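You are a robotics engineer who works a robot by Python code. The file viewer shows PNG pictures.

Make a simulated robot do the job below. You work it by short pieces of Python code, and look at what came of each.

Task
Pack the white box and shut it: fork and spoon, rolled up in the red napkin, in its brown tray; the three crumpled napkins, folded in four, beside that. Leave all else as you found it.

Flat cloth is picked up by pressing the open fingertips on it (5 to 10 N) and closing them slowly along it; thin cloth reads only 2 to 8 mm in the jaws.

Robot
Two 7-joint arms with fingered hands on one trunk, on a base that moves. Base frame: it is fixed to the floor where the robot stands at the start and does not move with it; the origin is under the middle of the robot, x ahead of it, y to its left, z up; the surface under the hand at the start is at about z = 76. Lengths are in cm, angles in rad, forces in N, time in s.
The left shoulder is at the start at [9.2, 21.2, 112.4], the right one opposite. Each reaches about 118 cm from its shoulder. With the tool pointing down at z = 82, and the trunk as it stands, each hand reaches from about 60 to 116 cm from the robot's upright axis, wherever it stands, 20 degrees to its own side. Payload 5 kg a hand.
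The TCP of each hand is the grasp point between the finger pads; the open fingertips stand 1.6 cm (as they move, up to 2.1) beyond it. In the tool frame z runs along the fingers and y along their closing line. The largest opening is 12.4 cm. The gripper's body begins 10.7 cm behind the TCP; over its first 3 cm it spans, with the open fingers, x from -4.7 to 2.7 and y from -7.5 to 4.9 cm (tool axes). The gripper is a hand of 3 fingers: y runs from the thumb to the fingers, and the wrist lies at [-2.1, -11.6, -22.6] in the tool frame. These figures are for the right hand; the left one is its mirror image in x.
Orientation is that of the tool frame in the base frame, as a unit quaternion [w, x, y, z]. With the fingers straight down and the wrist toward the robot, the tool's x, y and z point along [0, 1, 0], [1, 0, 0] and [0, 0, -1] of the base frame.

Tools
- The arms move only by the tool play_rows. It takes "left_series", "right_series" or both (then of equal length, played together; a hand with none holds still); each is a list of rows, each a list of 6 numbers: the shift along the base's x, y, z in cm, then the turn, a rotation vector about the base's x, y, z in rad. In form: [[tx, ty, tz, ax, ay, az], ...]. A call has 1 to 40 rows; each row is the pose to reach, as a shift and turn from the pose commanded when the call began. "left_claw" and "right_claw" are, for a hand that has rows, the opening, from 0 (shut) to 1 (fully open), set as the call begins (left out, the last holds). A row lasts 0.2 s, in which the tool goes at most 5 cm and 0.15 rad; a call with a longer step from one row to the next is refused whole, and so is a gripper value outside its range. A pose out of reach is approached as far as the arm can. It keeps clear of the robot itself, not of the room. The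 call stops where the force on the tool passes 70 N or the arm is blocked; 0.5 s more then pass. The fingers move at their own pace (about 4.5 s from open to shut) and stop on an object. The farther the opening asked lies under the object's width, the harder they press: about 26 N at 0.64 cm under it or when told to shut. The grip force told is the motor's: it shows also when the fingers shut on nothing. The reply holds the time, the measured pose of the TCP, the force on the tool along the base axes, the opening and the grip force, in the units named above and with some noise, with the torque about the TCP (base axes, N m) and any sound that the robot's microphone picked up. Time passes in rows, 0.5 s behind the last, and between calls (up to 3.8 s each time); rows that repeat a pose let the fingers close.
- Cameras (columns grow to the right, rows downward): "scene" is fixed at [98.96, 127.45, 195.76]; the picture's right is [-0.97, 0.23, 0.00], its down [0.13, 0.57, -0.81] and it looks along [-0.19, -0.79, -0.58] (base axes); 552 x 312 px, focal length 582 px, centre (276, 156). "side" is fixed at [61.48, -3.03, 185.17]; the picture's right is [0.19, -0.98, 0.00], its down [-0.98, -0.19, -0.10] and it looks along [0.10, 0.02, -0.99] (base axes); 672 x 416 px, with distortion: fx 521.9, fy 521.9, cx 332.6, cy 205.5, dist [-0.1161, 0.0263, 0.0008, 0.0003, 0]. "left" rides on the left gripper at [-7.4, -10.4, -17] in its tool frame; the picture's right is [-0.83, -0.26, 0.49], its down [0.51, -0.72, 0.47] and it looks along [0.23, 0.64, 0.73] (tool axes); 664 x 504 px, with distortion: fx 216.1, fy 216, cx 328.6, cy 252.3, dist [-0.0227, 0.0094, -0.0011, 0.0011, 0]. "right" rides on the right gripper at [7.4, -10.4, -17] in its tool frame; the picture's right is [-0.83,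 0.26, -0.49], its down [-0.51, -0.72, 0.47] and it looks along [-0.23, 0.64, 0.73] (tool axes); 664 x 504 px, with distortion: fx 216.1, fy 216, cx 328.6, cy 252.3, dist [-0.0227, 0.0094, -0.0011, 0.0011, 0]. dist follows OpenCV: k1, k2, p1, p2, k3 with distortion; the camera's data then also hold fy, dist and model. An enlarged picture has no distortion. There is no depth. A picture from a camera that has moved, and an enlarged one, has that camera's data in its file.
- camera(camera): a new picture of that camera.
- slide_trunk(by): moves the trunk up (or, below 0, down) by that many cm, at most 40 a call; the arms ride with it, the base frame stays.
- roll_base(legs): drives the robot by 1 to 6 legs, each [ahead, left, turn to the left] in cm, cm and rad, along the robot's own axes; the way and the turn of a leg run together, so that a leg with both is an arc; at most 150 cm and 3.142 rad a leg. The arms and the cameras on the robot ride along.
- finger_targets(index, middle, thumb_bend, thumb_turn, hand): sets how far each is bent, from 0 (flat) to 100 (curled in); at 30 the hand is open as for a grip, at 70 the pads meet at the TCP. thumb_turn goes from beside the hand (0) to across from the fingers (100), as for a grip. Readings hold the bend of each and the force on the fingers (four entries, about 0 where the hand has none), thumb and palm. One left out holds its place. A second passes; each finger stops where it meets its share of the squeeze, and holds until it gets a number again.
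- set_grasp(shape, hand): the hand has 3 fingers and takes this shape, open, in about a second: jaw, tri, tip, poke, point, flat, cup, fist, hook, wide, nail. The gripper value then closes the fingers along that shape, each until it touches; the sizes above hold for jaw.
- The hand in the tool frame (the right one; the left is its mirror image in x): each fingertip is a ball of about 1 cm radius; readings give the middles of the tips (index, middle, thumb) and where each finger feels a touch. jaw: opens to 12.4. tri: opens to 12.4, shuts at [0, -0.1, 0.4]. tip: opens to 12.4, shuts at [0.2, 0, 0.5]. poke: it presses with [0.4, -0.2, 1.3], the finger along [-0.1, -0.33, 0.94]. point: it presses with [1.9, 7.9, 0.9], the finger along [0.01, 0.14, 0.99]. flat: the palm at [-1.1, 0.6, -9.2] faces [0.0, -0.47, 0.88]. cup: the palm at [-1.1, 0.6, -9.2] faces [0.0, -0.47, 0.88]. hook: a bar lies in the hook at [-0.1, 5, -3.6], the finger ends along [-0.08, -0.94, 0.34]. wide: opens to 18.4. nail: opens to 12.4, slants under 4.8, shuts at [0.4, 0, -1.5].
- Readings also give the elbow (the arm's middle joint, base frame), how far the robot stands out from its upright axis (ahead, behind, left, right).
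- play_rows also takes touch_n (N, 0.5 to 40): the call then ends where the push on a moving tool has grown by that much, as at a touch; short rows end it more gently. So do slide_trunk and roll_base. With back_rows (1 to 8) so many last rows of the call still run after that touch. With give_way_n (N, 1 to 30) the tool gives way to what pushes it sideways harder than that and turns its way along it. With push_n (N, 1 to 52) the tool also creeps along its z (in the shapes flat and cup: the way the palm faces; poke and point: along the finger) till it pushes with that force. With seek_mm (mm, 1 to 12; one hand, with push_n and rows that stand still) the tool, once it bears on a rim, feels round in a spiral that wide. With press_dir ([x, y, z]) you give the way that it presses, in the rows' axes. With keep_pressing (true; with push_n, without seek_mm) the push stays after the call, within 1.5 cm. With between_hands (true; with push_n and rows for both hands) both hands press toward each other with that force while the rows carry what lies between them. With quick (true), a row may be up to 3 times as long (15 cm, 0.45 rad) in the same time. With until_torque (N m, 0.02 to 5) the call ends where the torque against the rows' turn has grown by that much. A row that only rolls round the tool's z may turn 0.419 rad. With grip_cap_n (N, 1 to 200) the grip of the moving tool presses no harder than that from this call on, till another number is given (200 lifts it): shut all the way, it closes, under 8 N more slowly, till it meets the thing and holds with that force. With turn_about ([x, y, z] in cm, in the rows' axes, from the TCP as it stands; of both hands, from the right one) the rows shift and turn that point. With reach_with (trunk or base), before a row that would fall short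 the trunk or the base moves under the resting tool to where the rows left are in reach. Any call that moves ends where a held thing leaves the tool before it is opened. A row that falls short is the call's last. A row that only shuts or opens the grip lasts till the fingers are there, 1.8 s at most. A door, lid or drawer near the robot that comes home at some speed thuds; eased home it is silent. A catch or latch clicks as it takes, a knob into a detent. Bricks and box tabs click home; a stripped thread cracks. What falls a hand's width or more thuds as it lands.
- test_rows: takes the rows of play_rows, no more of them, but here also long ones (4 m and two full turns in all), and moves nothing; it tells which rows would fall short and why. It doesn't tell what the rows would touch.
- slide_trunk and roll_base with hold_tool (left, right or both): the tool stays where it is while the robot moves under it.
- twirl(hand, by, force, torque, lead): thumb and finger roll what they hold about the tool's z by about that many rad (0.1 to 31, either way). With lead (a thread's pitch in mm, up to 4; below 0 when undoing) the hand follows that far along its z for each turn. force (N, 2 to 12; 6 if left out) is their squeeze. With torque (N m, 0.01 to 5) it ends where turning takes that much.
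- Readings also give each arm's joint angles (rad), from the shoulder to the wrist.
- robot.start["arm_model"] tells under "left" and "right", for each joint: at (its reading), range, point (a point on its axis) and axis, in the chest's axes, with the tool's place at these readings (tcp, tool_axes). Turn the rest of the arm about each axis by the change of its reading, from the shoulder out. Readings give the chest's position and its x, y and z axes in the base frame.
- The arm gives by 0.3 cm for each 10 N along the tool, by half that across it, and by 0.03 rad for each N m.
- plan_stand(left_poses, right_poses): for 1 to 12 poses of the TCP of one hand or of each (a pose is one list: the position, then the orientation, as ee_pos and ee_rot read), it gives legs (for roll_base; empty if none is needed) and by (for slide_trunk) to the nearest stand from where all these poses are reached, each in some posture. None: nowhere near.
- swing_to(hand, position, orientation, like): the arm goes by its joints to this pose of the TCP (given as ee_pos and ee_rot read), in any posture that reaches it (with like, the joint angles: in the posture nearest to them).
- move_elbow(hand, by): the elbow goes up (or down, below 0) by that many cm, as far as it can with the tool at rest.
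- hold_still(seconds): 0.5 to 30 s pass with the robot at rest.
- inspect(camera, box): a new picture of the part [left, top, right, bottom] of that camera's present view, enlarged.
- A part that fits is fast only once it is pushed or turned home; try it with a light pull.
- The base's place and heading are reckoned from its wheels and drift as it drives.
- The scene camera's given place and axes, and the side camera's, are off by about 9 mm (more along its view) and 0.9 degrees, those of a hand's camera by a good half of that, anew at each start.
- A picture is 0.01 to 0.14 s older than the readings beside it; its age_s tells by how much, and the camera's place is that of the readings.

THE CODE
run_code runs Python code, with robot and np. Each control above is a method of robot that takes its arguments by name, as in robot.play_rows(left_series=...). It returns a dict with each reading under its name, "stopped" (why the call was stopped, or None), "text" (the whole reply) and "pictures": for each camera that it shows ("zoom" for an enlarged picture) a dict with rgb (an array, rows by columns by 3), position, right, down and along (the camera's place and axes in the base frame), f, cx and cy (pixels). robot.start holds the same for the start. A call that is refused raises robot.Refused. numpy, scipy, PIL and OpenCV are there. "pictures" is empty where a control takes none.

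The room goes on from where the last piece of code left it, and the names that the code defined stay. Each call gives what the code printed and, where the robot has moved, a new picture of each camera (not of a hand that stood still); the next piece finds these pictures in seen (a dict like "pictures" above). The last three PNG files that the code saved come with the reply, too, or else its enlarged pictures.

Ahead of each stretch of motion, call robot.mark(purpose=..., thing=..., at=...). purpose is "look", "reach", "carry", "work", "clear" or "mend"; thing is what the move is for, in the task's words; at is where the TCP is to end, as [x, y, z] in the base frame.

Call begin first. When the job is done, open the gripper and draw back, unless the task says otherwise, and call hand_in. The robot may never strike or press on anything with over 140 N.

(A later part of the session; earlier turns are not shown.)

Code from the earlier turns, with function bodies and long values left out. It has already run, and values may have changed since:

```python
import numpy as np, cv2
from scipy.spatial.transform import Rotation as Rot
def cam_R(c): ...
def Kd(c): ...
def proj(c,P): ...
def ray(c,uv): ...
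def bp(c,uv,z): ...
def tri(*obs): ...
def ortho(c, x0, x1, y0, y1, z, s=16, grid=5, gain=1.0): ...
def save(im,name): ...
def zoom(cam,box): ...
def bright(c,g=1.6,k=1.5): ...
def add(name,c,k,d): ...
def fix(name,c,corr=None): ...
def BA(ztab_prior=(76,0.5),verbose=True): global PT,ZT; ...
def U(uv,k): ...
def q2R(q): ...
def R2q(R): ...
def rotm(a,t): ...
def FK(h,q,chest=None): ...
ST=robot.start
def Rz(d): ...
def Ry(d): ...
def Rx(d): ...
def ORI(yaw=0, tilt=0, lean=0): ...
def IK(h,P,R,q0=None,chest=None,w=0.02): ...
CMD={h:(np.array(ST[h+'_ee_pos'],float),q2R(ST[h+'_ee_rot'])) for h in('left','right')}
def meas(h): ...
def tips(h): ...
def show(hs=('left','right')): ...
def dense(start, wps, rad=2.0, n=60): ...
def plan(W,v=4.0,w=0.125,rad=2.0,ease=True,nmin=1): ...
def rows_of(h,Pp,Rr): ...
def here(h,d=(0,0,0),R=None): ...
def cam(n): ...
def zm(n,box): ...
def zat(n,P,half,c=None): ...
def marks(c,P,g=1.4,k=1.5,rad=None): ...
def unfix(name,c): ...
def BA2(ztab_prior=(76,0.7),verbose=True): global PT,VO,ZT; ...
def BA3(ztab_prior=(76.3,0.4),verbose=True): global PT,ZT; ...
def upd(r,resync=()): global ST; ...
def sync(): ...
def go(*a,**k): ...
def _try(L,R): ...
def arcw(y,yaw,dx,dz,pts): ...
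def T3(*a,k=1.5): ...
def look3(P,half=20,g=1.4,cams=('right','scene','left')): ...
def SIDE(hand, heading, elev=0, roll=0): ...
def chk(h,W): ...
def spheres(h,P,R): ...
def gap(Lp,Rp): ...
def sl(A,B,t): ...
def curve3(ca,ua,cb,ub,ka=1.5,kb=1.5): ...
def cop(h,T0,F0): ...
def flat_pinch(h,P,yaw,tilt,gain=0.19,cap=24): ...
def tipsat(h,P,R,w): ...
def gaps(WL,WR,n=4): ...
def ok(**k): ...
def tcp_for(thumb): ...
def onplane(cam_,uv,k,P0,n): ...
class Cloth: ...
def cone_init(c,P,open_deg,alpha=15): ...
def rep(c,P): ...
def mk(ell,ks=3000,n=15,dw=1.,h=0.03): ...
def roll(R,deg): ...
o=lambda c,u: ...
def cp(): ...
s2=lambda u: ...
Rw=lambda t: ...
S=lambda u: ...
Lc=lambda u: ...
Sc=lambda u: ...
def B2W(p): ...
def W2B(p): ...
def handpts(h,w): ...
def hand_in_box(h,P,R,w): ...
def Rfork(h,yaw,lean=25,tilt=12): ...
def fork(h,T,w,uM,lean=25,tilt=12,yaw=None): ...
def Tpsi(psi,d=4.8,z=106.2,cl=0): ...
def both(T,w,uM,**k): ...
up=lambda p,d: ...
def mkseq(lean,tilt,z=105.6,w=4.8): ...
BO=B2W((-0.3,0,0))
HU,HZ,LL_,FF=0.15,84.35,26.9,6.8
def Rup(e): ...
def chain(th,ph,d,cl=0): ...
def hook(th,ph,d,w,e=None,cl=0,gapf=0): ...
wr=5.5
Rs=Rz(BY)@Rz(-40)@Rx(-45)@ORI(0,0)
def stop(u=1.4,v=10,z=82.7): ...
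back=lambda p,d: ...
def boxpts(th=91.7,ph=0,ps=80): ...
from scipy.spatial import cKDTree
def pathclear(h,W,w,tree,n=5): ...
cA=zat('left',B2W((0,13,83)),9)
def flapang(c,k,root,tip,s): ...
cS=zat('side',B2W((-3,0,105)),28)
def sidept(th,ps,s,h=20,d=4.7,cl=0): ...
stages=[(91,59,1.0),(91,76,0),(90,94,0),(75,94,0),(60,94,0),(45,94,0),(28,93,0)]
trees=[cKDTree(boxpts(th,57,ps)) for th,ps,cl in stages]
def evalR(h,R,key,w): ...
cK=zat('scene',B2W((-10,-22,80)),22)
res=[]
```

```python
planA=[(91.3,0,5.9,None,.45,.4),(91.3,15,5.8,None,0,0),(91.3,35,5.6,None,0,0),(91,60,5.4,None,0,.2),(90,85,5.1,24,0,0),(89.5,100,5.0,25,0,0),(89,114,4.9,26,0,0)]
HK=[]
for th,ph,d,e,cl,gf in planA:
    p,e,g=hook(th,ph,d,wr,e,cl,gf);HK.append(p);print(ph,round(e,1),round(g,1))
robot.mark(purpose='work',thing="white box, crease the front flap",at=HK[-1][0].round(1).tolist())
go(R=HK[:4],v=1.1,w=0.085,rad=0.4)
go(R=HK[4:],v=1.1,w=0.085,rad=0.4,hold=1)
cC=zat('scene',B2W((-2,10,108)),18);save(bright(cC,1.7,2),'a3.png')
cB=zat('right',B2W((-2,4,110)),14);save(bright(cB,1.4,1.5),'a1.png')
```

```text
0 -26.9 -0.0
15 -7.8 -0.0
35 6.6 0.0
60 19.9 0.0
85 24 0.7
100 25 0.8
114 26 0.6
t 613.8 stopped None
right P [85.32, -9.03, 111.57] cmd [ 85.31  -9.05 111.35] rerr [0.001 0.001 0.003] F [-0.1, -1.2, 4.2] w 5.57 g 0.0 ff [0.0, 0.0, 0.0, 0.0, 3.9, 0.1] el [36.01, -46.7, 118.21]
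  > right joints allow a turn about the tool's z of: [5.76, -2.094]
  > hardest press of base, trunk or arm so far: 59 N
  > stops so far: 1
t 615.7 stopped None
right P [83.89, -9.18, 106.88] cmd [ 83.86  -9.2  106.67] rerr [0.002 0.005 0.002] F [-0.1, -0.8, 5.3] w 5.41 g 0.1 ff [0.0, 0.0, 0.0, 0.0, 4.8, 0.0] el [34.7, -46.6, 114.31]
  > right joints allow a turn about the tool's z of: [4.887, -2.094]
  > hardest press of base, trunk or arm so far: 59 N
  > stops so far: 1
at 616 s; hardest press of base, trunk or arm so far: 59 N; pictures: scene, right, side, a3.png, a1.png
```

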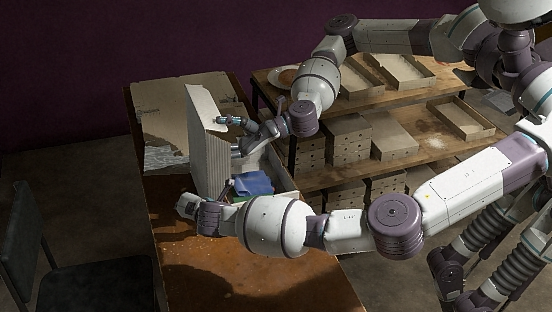

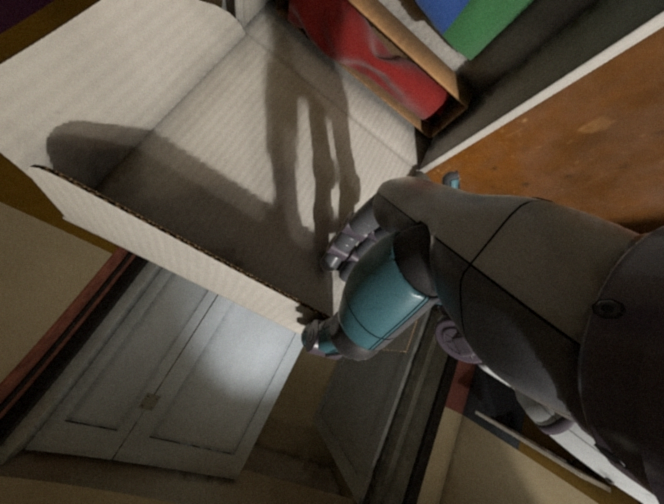

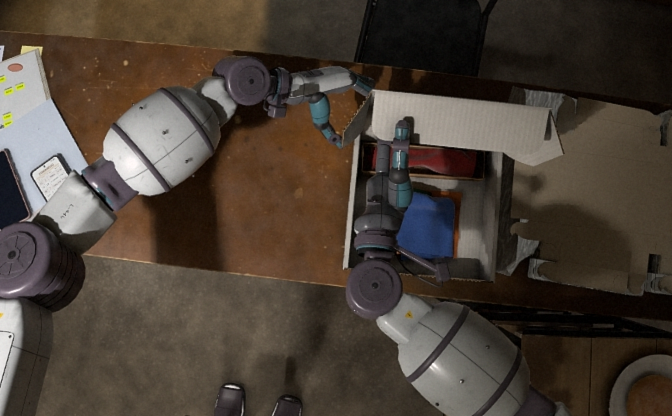

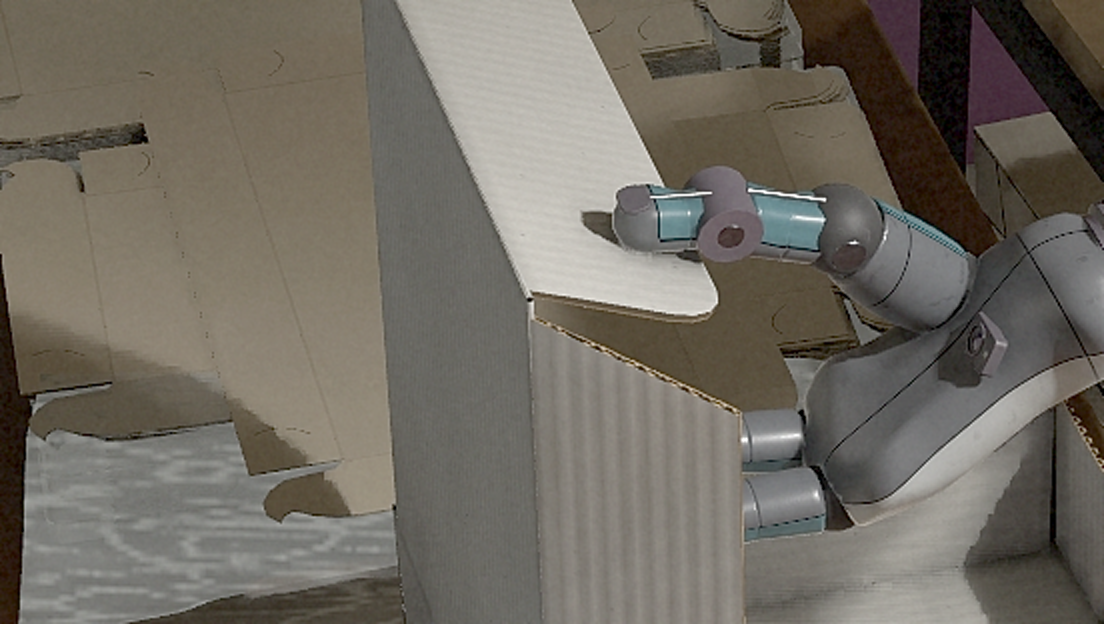

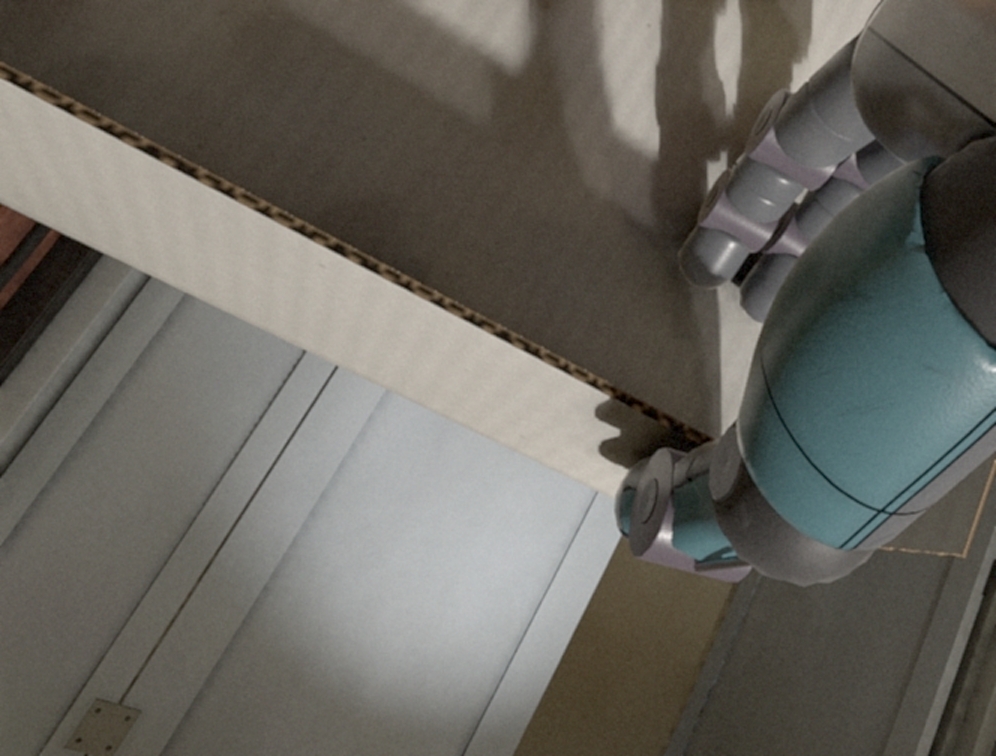

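```python
Rr=Rz(35)@Rup(-10)
def sideL(th,ps,cl=0,off=(0,0,0)): return B2W(sidept(th,ps,1,cl=cl))-Rs@handpts('left',7)['I'][0]+np.array(off),Rs
def sideR(th,ps,cl=0,off=(0,0,0)): return B2W(sidept(th,ps,-1,cl=cl))-Rr@handpts('right',5.5)['M'][0]+np.array(off),Rr
sync()
dB=lambda d:B2W(d)-BO
h1=hook(90,85,5.1,wr,22)[0];h2=hook(90.5,52,5.6,wr,12,0.3)[0]
pR=sideR(90.5,59,1.2);pL=sideL(90.5,59,1.2,(-.3,.6,0))
WR=[h1,h2,(h2[0]+dB((-8,-2,0.5)),Rz(6)@Rup(8)),(B2W((-13.5,-14,110)),Rz(25)@Rup(-4)),up(pR,dB((-3.5,-3,.5))),pR]
l0=CMD['left']
WL=[back(l0,1),back(l0,4),up(back(l0,7),dB((-2,1,4))),up(pL,dB((0,5,-6))),up(pL,dB((0.5,2.5,-1))),pL]
tr=cKDTree(boxpts(90.5,57,59))
print(pathclear('left',WL,7,tr));print(pathclear('right',WR,5.5,tr));print(gaps(WL,WR,1))
SL=[sideL(th,ps,0,(-.3,.6,0)) for th,ps,_ in stages[1:]];SR=[sideR(th,ps) for th,ps,_ in stages[1:]]
chk('right',WR[2:]+SR)
if ok(L=WL+SL,R=WR+SR):
    robot.mark(purpose='reach',thing="white box, the lid's side flaps",at=pR[0].round(1).tolist())
    go(L=WL,R=WR,v=2.6,rad=1.5)
    cA=zat('left',B2W((-3,16,102)),12);cB=zat('right',B2W((-3,-16,104)),12)
    save(np.hstack([bright(cA,1.6,1),bright(cB,1.4,1)]),'a1.png')
    cS=zat('side',B2W((-3,0,105)),28);save(bright(cS,1.5,2),'a2.png')
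    cC=zat('scene',B2W((-2,10,108)),24);save(bright(cC,1.7,2),'a3.png')
```

```text
[(2.1, 'T'), (2.9, 'I'), (3.9, 'I'), (4.0, 'I'), (4.1, 'I'), (1.7, 'I')]
[(0.4, 'T'), (-0.9, 'T'), (0.1, 'T'), (4.8, 'T'), (2.1, 'M'), (1.2, 'Md')]
[(13.5, 25.7), (15.5, 27.0), (21.3, 26.7), (39.4, 43.4), (42.1, 46.7), (36.2, 41.3)]
right [ 77.4 -11.9 112.6] [ 1.85  1.16 -1.5   2.22  0.51 -0.94 -1.94] 0.0 [[29.0, -52.0, 122.0], [54.0, -15.0, 121.0]]
right [ 76.8 -32.6 110. ] [ 2.84  1.38 -2.57  1.96  1.49 -0.49 -3.  ] 3.42 [[16.0, -56.0, 132.0], [56.0, -38.0, 123.0]]
right [ 86.2 -39.5 108.7] [ 2.7   1.18 -2.57  1.74  1.49 -0.39 -3.  ] 11.4 [[24.0, -53.0, 136.0], [64.0, -40.0, 121.0]]
right [ 89.3 -36.2 108.2] [ 2.65  1.08 -2.57  1.69  1.54 -0.33 -3.  ] 10.62 [[28.0, -51.0, 138.0], [67.0, -38.0, 120.0]]
right [ 87.8 -34.2 108.2] [ 2.67  1.09 -2.57  1.74  1.54 -0.35 -3.  ] 9.68 [[27.0, -51.0, 138.0], [66.0, -36.0, 121.0]]
right [ 86.8 -32.8 108.1] [ 2.68  1.1  -2.57  1.76  1.55 -0.36 -3.  ] 9.05 [[27.0, -51.0, 138.0], [65.0, -36.0, 121.0]]
right [ 81.8 -33.4 106.2] [ 2.7   1.21 -2.57  1.86  1.47 -0.41 -3.  ] 8.35 [[23.0, -53.0, 136.0], [61.0, -37.0, 120.0]]
right [ 77.5 -33.8 103.1] [ 2.69  1.31 -2.57  1.92  1.39 -0.43 -3.  ] 7.82 [[20.0, -55.0, 133.0], [57.0, -37.0, 117.0]]
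right [ 74.2 -34.2  98.9] [ 2.63  1.37 -2.57  1.96  1.31 -0.4  -3.  ] 7.34 [[18.0, -56.0, 130.0], [54.0, -38.0, 112.0]]
right [ 71.8 -34.5  93.3] [ 2.51  1.39 -2.57  1.94  1.23 -0.3  -3.  ] 6.64 [[18.0, -56.0, 128.0], [52.0, -39.0, 107.0]]
21 rows: right hand would fall short: row 9, 10, 11, 12, 13, 14, 15, 16, 17, 18, 19, 20, 21 (row 9: joint 7 at its end (1 is at the shoulder); short by 0.8 cm and 0.017 rad; another posture of the arm reaches the last pose; with reach_with the robot looks for a place from which the rows are in reach)
at 616 s; hardest press of base, trunk or arm so far: 59 N; pictures: scene, side
```

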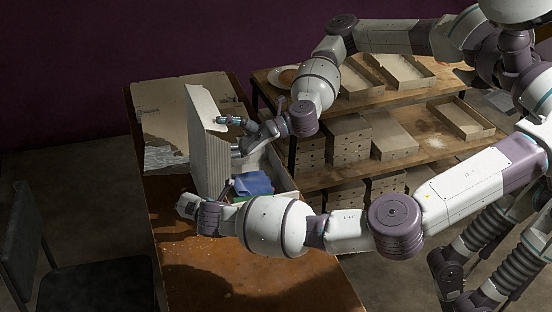

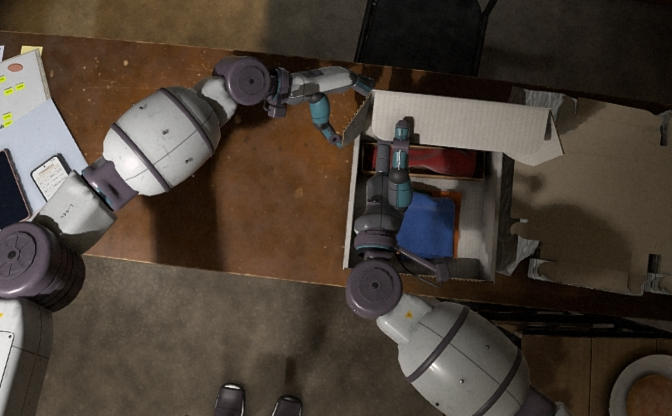

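```python
res=[]
qn=np.array(ST['right_joint angles'])
for key in ('M','I','T'):
  for hd in (15,30,45,60,75):
    for el in (0,-12,-25,-40,-55):
        for ro in (-90,-60,-40,-20,0,20,40,60,80,100):
            R=Rz(hd)@Rup(el)@Rz(ro)
            o_,low=evalR('right',R,key,5.5);ang=np.degrees(Rot.from_matrix(R@Rup(-5).T).magnitude())
            if o_[0]>=-0.1 and low>84.3 and ang<110:
                q=qn;worst=0;qs=[]
                Pe=[B2W(sidept(th,ps,-1))-R@handpts('right',5.5)[key][0] for th,ps in ((90,59),(60,94),(28,93))]
                for P_,R_ in [(np.array([77,-22,111.]),sl(Rup(10),R,.5))]+[(p,R) for p in Pe]:
                    q,e,el_=IK('right',P_,R_,q0=q);worst=max(worst,e);qs.append(q)
                qs=np.array(qs)
                if worst<0.05 and qs[:,6].min()>-2.9: res.append((round(ang),key,hd,el,ro,o_,float(low),qs[:,6].min().round(2),qs[:,3].min().round(2),qs[:,5].max().round(2)))
for r_ in sorted(res)[:20]: print(r_)
```

```text
(93, 'I', 15, -12, -90, (0.1, 'M', 91), 86.0, np.float64(-2.88), np.float64(1.88), np.float64(-1.0))
(98, 'I', 30, -12, -90, (0.2, 'M', 91), 86.0, np.float64(-2.89), np.float64(1.82), np.float64(-0.6))
(105, 'I', 45, -12, -90, (0.3, 'M', 91), 86.0, np.float64(-2.47), np.float64(1.69), np.float64(-0.21))
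at 616 s; hardest press of base, trunk or arm so far: 59 N; pictures: none, as the robot has not moved
```

```python
st0,tr0=stages,trees;stages,trees=st0[2:],tr0[2:]
res=[]
for hd in (12,16,20,25,30):
    for el in (-10,0,8,15):
        for ro in (0,12,25):
            R=Rz(hd)@Rup(el)@Rz(ro);key='M'
            o_,low=evalR('right',R,key,5.5)
            q=qn;worst=0;qs=[]
            Pe=[B2W(sidept(th,ps,-1))-R@handpts('right',5.5)[key][0] for th,ps in ((90,59),(90,94),(60,94),(28,93))]
            for P_,R_ in [(np.array([77,-12,112.]),sl(Rup(10),R,.2)),(np.array([77,-22,111.]),sl(Rup(10),R,.6)),(np.array([78,-32,110.]),R)]+[(p,R) for p in Pe]:
                q,e,el_=IK('right',P_,R_,q0=q);worst=max(worst,e);qs.append(q)
            qs=np.array(qs)
            if worst<0.05 and o_[0]>-0.25: print(hd,el,ro,o_,low,'q7',qs[:,6].min().round(2),'q6',qs[:,5].max().round(2),'elbow',el_.round())
stages,trees=st0,tr0
```

```text
12 0 0 (0.3, 'Md', 28) 86.0 q7 -3.0 q6 -0.29 elbow [ 12. -57. 123.]
12 8 0 (0.2, 'Md', 28) 85.5 q7 -2.91 q6 -0.18 elbow [ 12. -57. 123.]
12 15 0 (0.2, 'Md', 28) 85.2 q7 -2.51 q6 -0.14 elbow [ 12. -57. 122.]
16 15 0 (0.2, 'Md', 28) 85.2 q7 -2.6 q6 0.05 elbow [ 12. -57. 123.]
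30 15 0 (0.4, 'Md', 28) 85.2 q7 -2.39 q6 0.41 elbow [ 14. -57. 125.]
at 616 s; hardest press of base, trunk or arm so far: 59 N; pictures: none, as the robot has not moved
```

```python
def mk(hd,el):
    global Rr
    Rr=Rz(hd)@Rup(el)
    pR=sideR(90.5,59,1.8)
    WR=[h1,h2,(h2[0]+dB((-8,-2,0.5)),Rz(hd*.2)@Rup(14)),(B2W((-14,-13,110.5)),Rz(hd*.7)@Rup(el)),up(pR,dB((-4,-2.5,.5))),pR]
    SR=[sideR(th,ps) for th,ps,_ in stages[1:]]
    return WR,SR
h2=hook(90.5,52,6.0,wr,14,0.6)[0]
for hd,el in ((14,16),(22,18),(30,16),(25,24)):
    WR,SR=mk(hd,el);print(hd,el,pathclear('right',WR,5.5,tr)[2:],evalR('right',Rr,'M',5.5));ok(L=WL+SL,R=WR+SR)
chk('right',WR+SR)
```

```text
14 16 [(0.4, 'T'), (5.6, 'T'), (1.8, 'M'), (0.8, 'Mp')] ((-0.1, 'Md', 91), np.float64(85.1))
21 rows: every row is in reach
22 18 [(0.4, 'T'), (5.6, 'T'), (1.8, 'M'), (1.2, 'Mp')] ((0.0, 'Md', 91), np.float64(84.8))
21 rows: every row is in reach
30 16 [(0.4, 'T'), (5.6, 'T'), (1.9, 'M'), (1.6, 'Mp')] ((0.2, 'Md', 91), np.float64(85.1))
21 rows: right hand would fall short: row 10, 11, 12, 13, 14, 15, 16, 17, 18, 19, 20 (row 10: joint 3, 7 at its end (1 is at the shoulder); short by 2.1 cm and 0.035 rad; another posture of the arm reaches the last pose; with reach_with the robot looks for a place from which the rows are in reach)
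25 24 [(0.4, 'T'), (5.7, 'T'), (1.8, 'M'), (1.3, 'Mp')] ((0.0, 'Md', 91), np.float64(83.7))
21 rows: every row is in reach
right [ 84.   -9.2 109.2] [ 1.69  0.97 -1.5   2.05 -0.   -0.97 -1.63] 0.0 [[35.0, -47.0, 117.0], [59.0, -10.0, 112.0]]
right [ 85.1  -9.1 112.6] [ 1.82  0.97 -1.5   2.04  0.32 -1.01 -1.8 ] 0.0 [[36.0, -47.0, 120.0], [60.0, -10.0, 118.0]]
right [ 77.4 -11.9 113.1] [ 1.81  1.16 -1.51  2.23  0.33 -0.93 -1.83] 0.0 [[29.0, -52.0, 122.0], [53.0, -15.0, 119.0]]
right [ 76.2 -31.6 110.5] [ 1.27  1.5  -1.11  1.98 -0.24 -0.08 -1.48] 0.0 [[13.0, -57.0, 123.0], [52.0, -40.0, 112.0]]
right [ 83.9 -40.9 108.1] [ 1.31  1.36 -1.08  1.54 -0.25  0.38 -1.54] 0.0 [[18.0, -55.0, 119.0], [61.0, -52.0, 109.0]]
right [ 87.7 -38.  107.6] [ 1.41  1.27 -1.15  1.49 -0.33  0.34 -1.47] 0.0 [[22.0, -54.0, 117.0], [65.0, -49.0, 109.0]]
right [ 85.8 -35.5 107.6] [ 1.39  1.3  -1.16  1.59 -0.33  0.27 -1.46] 0.0 [[20.0, -55.0, 118.0], [63.0, -47.0, 109.0]]
right [ 84.8 -34.1 107.6] [ 1.38  1.32 -1.16  1.64 -0.32  0.24 -1.46] 0.0 [[20.0, -55.0, 118.0], [62.0, -45.0, 109.0]]
right [ 79.8 -34.7 105.7] [ 1.12  1.39 -0.96  1.74 -0.12  0.22 -1.69] 0.0 [[15.0, -56.0, 118.0], [57.0, -46.0, 107.0]]
right [ 75.5 -35.1 102.5] [ 0.79  1.44 -0.72  1.8   0.21  0.23 -2.05] 0.0 [[12.0, -56.0, 119.0], [53.0, -46.0, 104.0]]
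right [ 72.1 -35.5  98.3] [ 0.52  1.45 -0.55  1.81  0.48  0.27 -2.37] 0.0 [[10.0, -57.0, 118.0], [49.0, -47.0, 100.0]]
right [ 69.8 -35.8  92.8] [ 0.39  1.39 -0.49  1.78  0.54  0.33 -2.51] 0.0 [[9.0, -56.0, 116.0], [47.0, -47.0, 94.0]]
at 616 s; hardest press of base, trunk or arm so far: 59 N; pictures: scene, side
```

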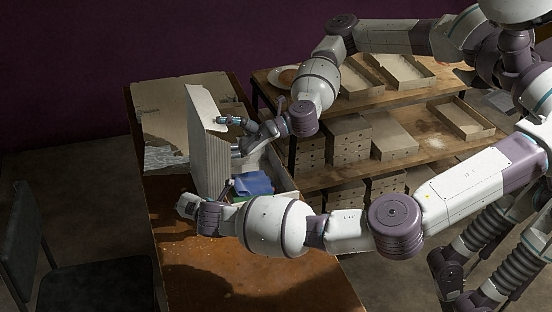

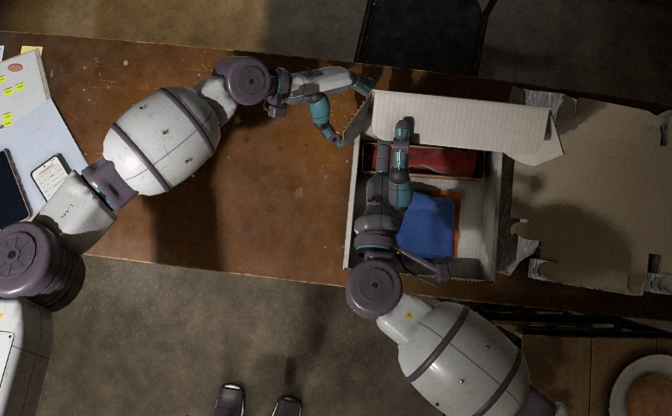

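```python
WR,SR=mk(15,15)
if ok(L=WL+SL,R=WR+SR):
    robot.mark(purpose='reach',thing="white box, the lid's side flaps",at=WR[-1][0].round(1).tolist())
    go(L=WL,R=WR,v=2.6,rad=1.5)
    cA=zat('left',B2W((-3,16,102)),12);cB=zat('right',B2W((-3,-16,104)),12)
    save(np.hstack([bright(cA,1.6,1),bright(cB,1.4,1)]),'a1.png')
    cS=zat('side',B2W((-3,0,105)),28);save(bright(cS,1.5,2),'a2.png')
    cC=zat('scene',B2W((-2,10,108)),24);save(bright(cC,1.7,2),'a3.png')
```

```text
21 rows: every row is in reach
t 621.7 stopped None
left P [80.92, 4.04, 104.12] cmd [ 80.9    4.01 104.13] rerr [0.001 0.003 0.   ] F [1.1, -0.9, -0.1] w 6.98 g 0.0 ff [0.0, 0.1, 0.1, 0.0, 0.1, 0.1] el [48.82, 55.23, 120.3]
right P [87.81, -37.61, 107.86] cmd [ 87.74 -37.59 107.86] rerr [0.004 0.002 0.005] F [0.3, -0.2, 0.2] w 5.41 g 0.0 ff [0.0, 0.0, 0.0, 0.1, 0.1, 0.1] el [24.29, -53.8, 130.7]
  > left joints allow a turn about the tool's z of: [1.571, -2.618]
  > right joints allow a turn about the tool's z of: [5.411, -3.316]
  > hardest press of base, trunk or arm so far: 59 N
  > stops so far: 1
at 622 s; hardest press of base, trunk or arm so far: 59 N; pictures: scene, right, left, side, a1.png, a2.png, a3.png
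```

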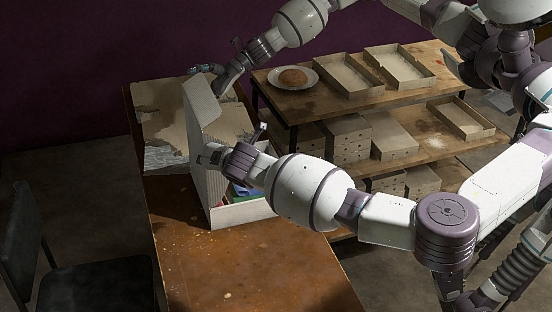

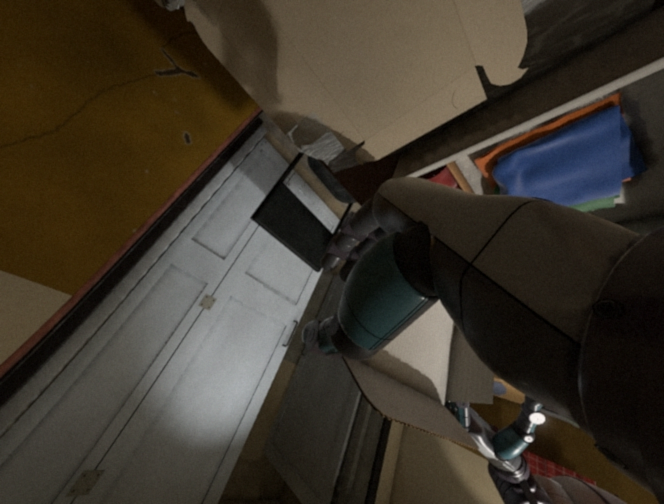

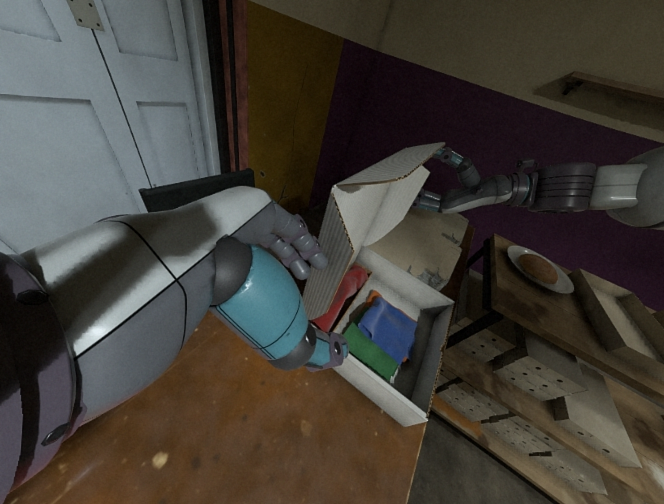

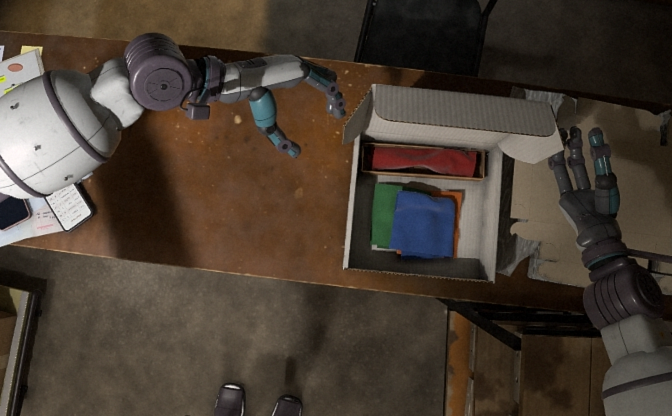

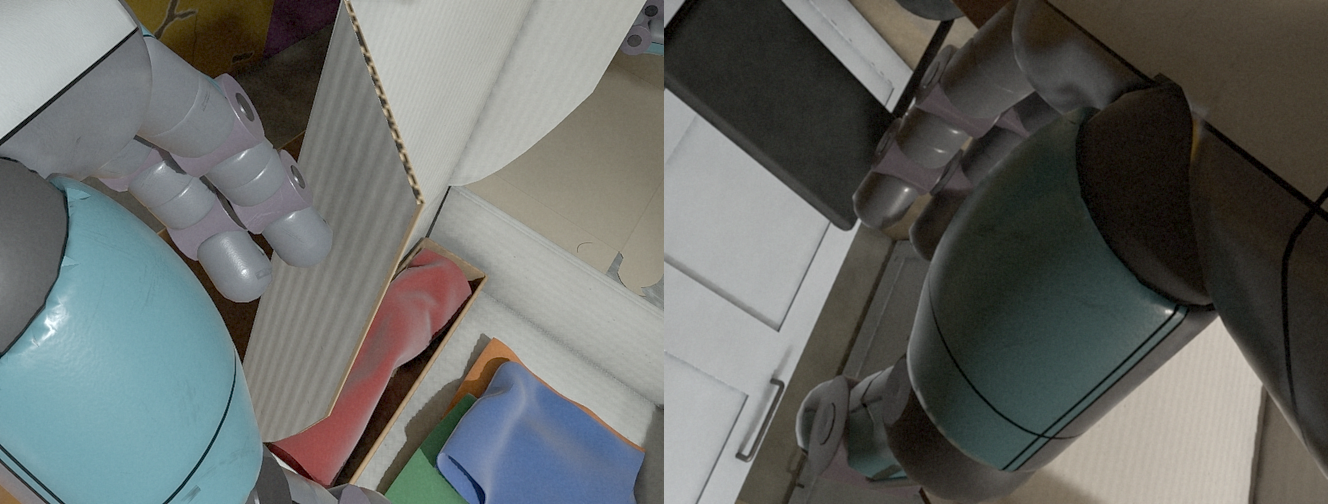

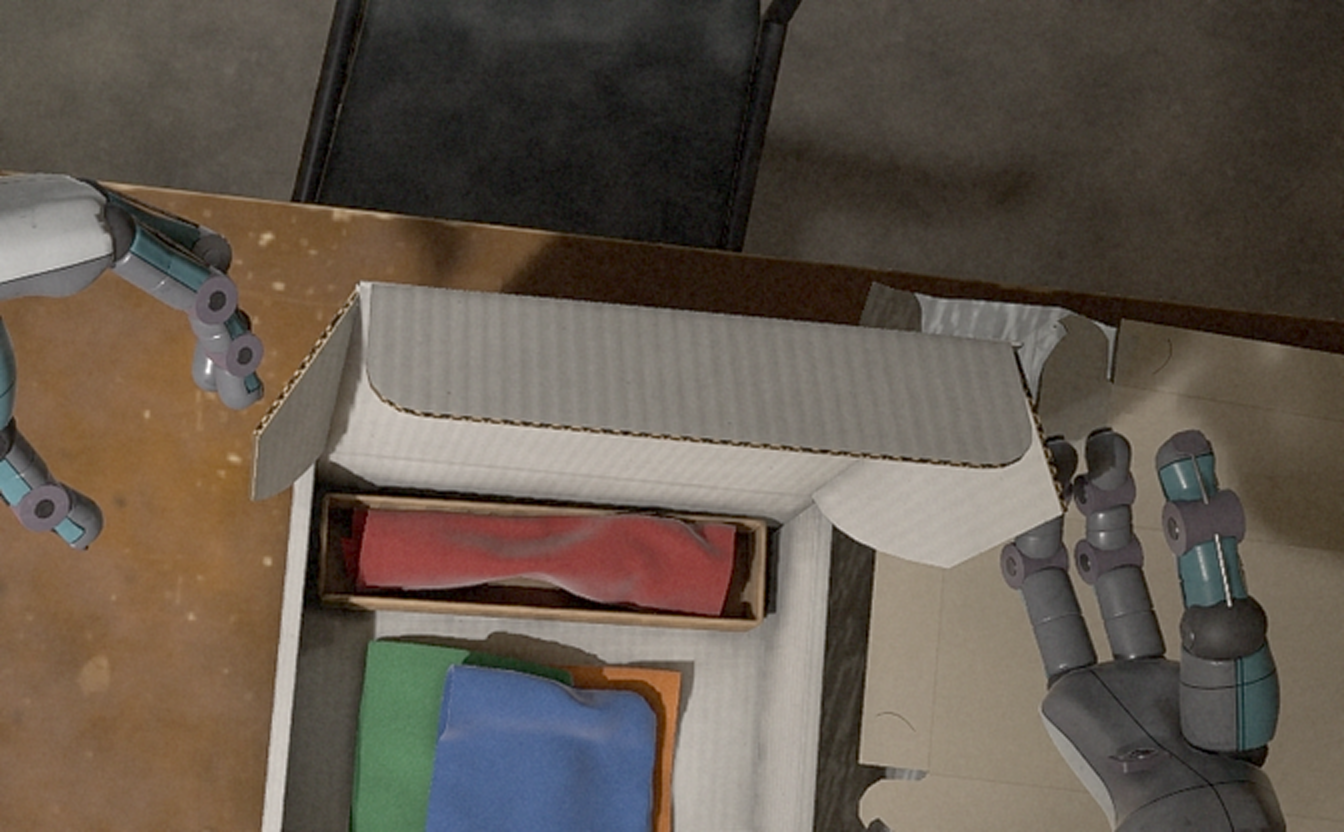

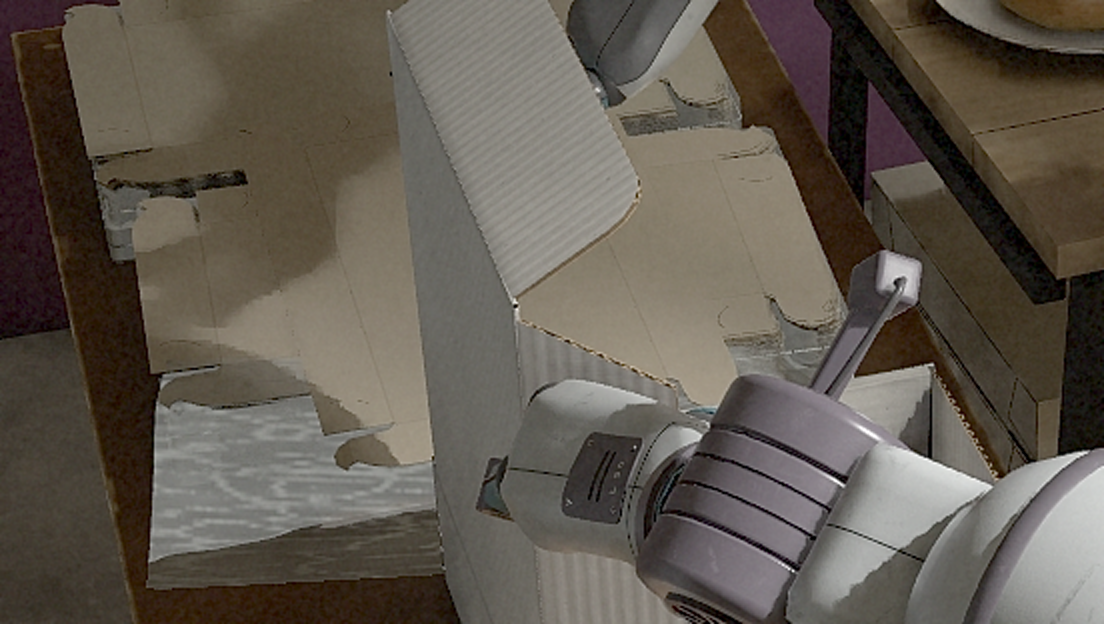

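```python
TL=tips('left');TR=tips('right')
print('L told',W2B(TL).round(2),'seen index',W2B(bp(cS,U([(240,386)],2),TL[0,2])).round(2),'thumb',W2B(bp(cS,U([(80,524)],2),TL[2,2])).round(2))
print('R told',W2B(TR).round(2),'seen index',W2B(bp(cS,U([(1108,452)],2),TR[0,2])).round(2),'middle',W2B(bp(cS,U([(1054,460)],2),TR[1,2])).round(2))
print('crease',W2B(bp(cS,U([(370,283),(1010,343)],2),111.4)).round(2),'roots',W2B(bp(cS,U([(358,290),(1018,350)],2),110.7)).round(2))
cF=zat('side',B2W((-27,0,84)),18);save(bright(cF,1.6,1.5),'a1.png')
```

```text
L told [[ -2.73  18.53 104.3 ]
 [ -1.64  19.64 102.69]
 [ -9.16  24.69 103.89]] seen index [[ -2.47  18.11 104.3 ]] thumb [[ -9.27  24.57 103.89]]
R told [[ -1.5  -20.52 104.36]
 [ -2.16 -18.22 104.44]
 [ -3.64 -20.3  111.71]] seen index [[ -1.75 -20.39 104.36]] middle [[ -2.37 -17.99 104.44]]
crease [[  0.29  13.15 111.4 ]
 [  0.31 -12.95 111.4 ]] roots [[  0.19  13.58 110.7 ]
 [  0.29 -13.57 110.7 ]]
at 622 s; hardest press of base, trunk or arm so far: 59 N; pictures: a1.png
```

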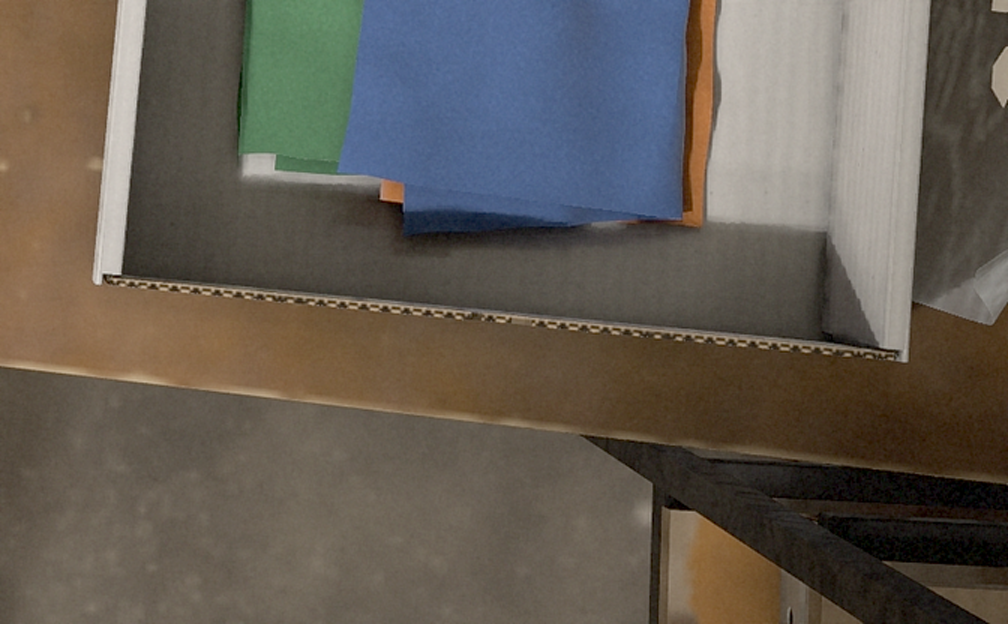

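```python
oL=dB((-.25,.45,0));oR=dB((.2,-.2,0))
st=[(90.3,59),(90.3,77),(89,94),(80,95),(70,95),(60,95),(52,95)]
robot.mark(purpose='work',thing="white box, lower the lid with its side flaps in",at=sideR(30,94,0,oR)[0].round(1).tolist())
go(L=[sideL(a,b,0,oL) for a,b in st],R=[sideR(a,b,0,oR) for a,b in st],v=1.3,rad=0.6,hold=1)
cA=zat('left',B2W((-5,13,87)),12);cB=zat('left',B2W((-5,-13,87)),12)
save(np.hstack([bright(cA,1.6,1),bright(cB,1.8,1)]),'a1.png')
cS=zat('side',B2W((-12,0,95)),26);save(bright(cS,1.5,2),'a2.png')
```

```text
t 625.3 stopped None
left P [67.89, -1.27, 96.9] cmd [67.92 -1.27 96.92] rerr [-0.    -0.001  0.004] F [1.1, -0.9, -0.2] w 6.94 g 0.0 ff [0.1, 0.0, 0.0, 0.0, 0.0, 0.0] el [47.4, 57.8, 120.6]
right P [73.88, -35.05, 100.66] cmd [ 73.84 -35.04 100.66] rerr [-0.006  0.006 -0.006] F [0.6, -0.1, 0.2] w 5.47 g 0.0 ff [0.1, 0.0, 0.1, 0.0, 0.0, 0.0] el [12.21, -57.01, 123.7]
  > left joints allow a turn about the tool's z of: [3.142, -3.142]
  > right joints allow a turn about the tool's z of: [6.283, -2.793]
  > hardest press of base, trunk or arm so far: 59 N
  > stops so far: 1
at 625 s; hardest press of base, trunk or arm so far: 59 N; pictures: scene, right, left, side, a1.png, a2.png
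```

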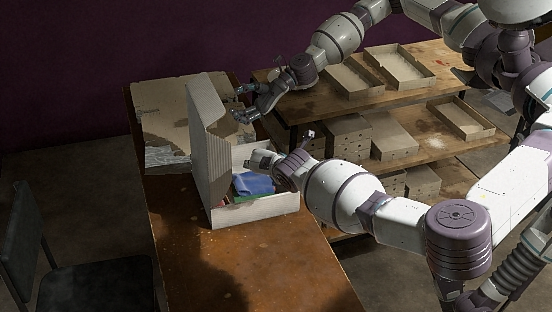

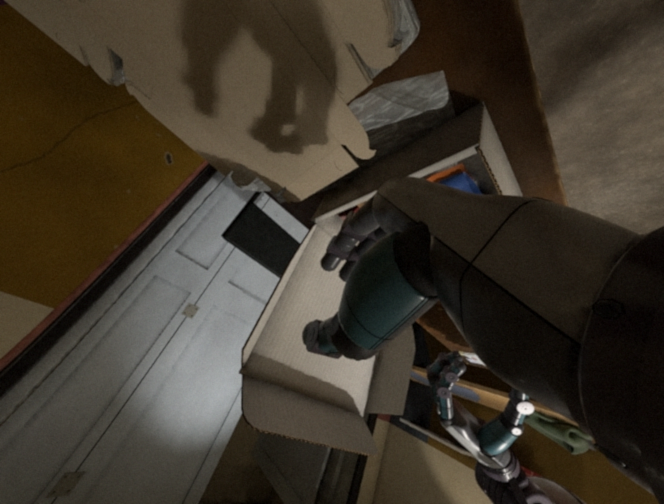

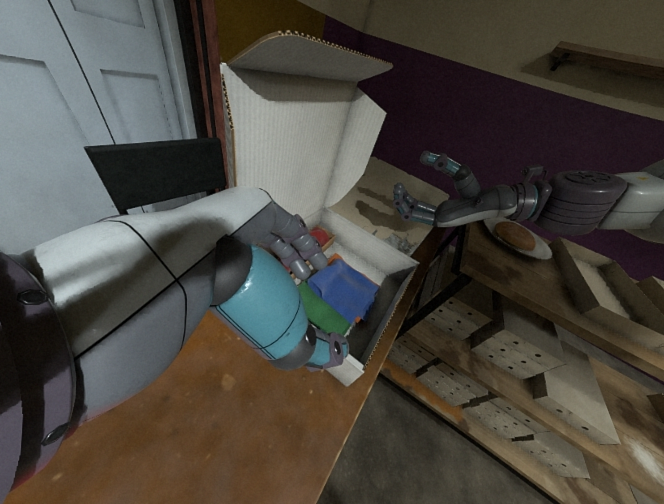

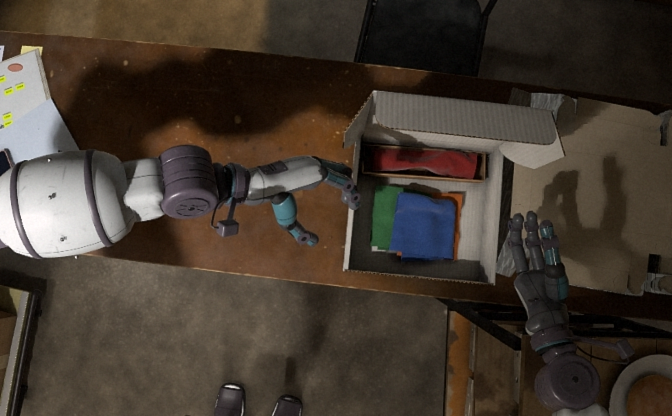

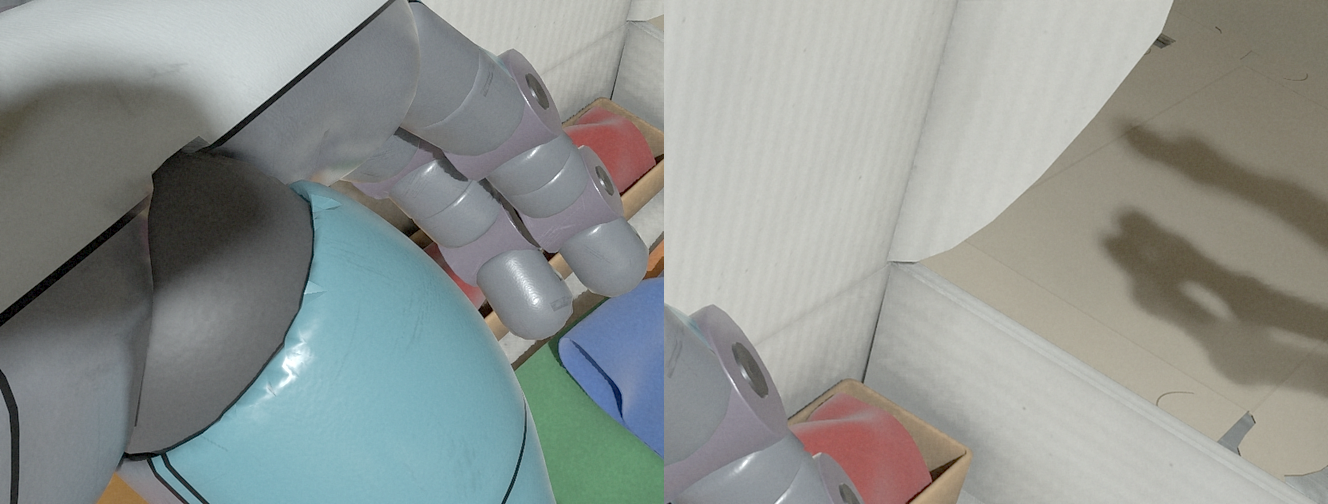

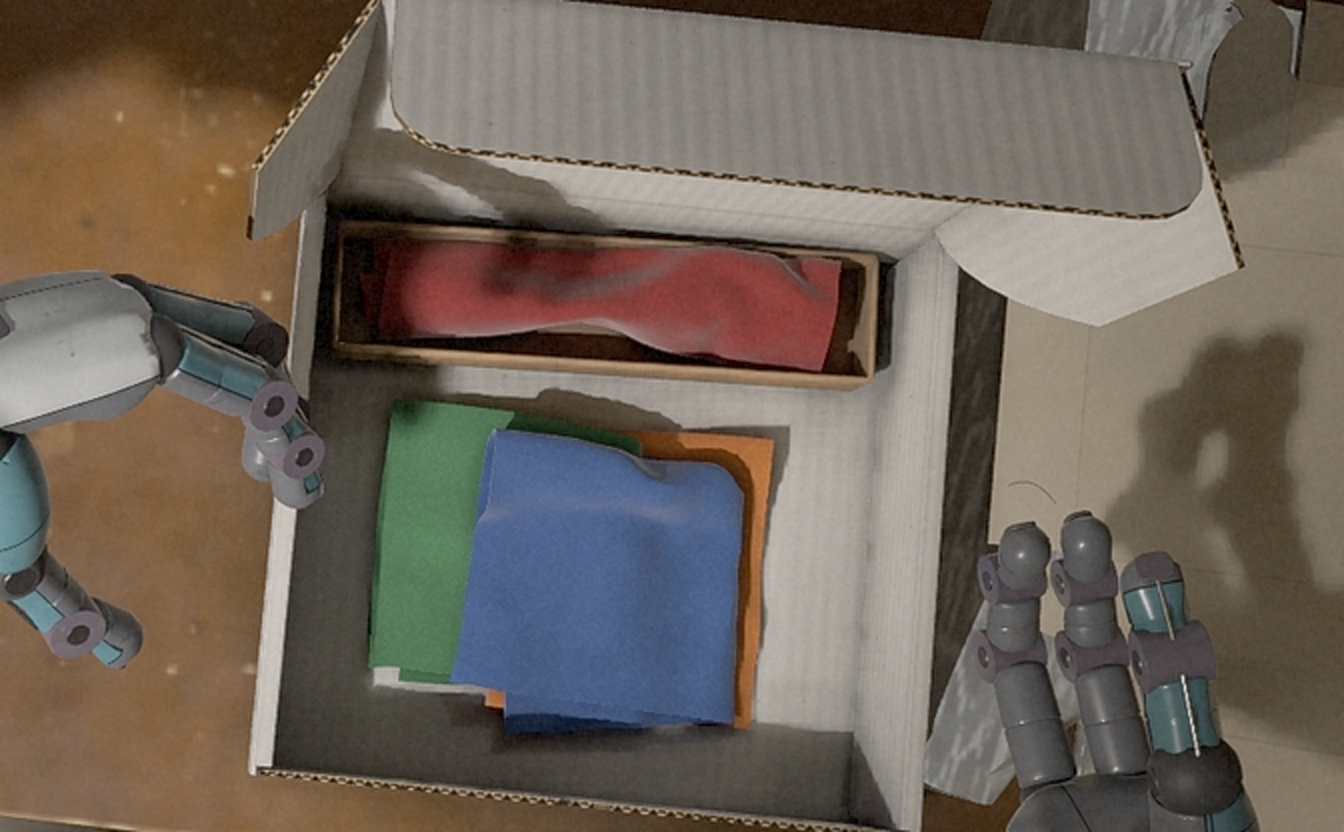

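```python
cF=zat('side',B2W((-27,0,84)),18);save(bright(cF,1.6,1.5),'a1.png')
cS=zat('side',B2W((-3,0,105)),28);save(bright(cS,1.5,2),'a2.png')
cC=zat('scene',B2W((-8,10,98)),36);save(bright(cC,1.7,2),'a3.png')
print(meas('left')[0],meas('right')[0],ST['left_width'],ST['right_width'])
```

```text
[67.89 -1.27 96.9 ] [ 73.88 -35.05 100.66] 6.94 5.47
at 625 s; hardest press of base, trunk or arm so far: 59 N; pictures: a1.png, a2.png, a3.png
```

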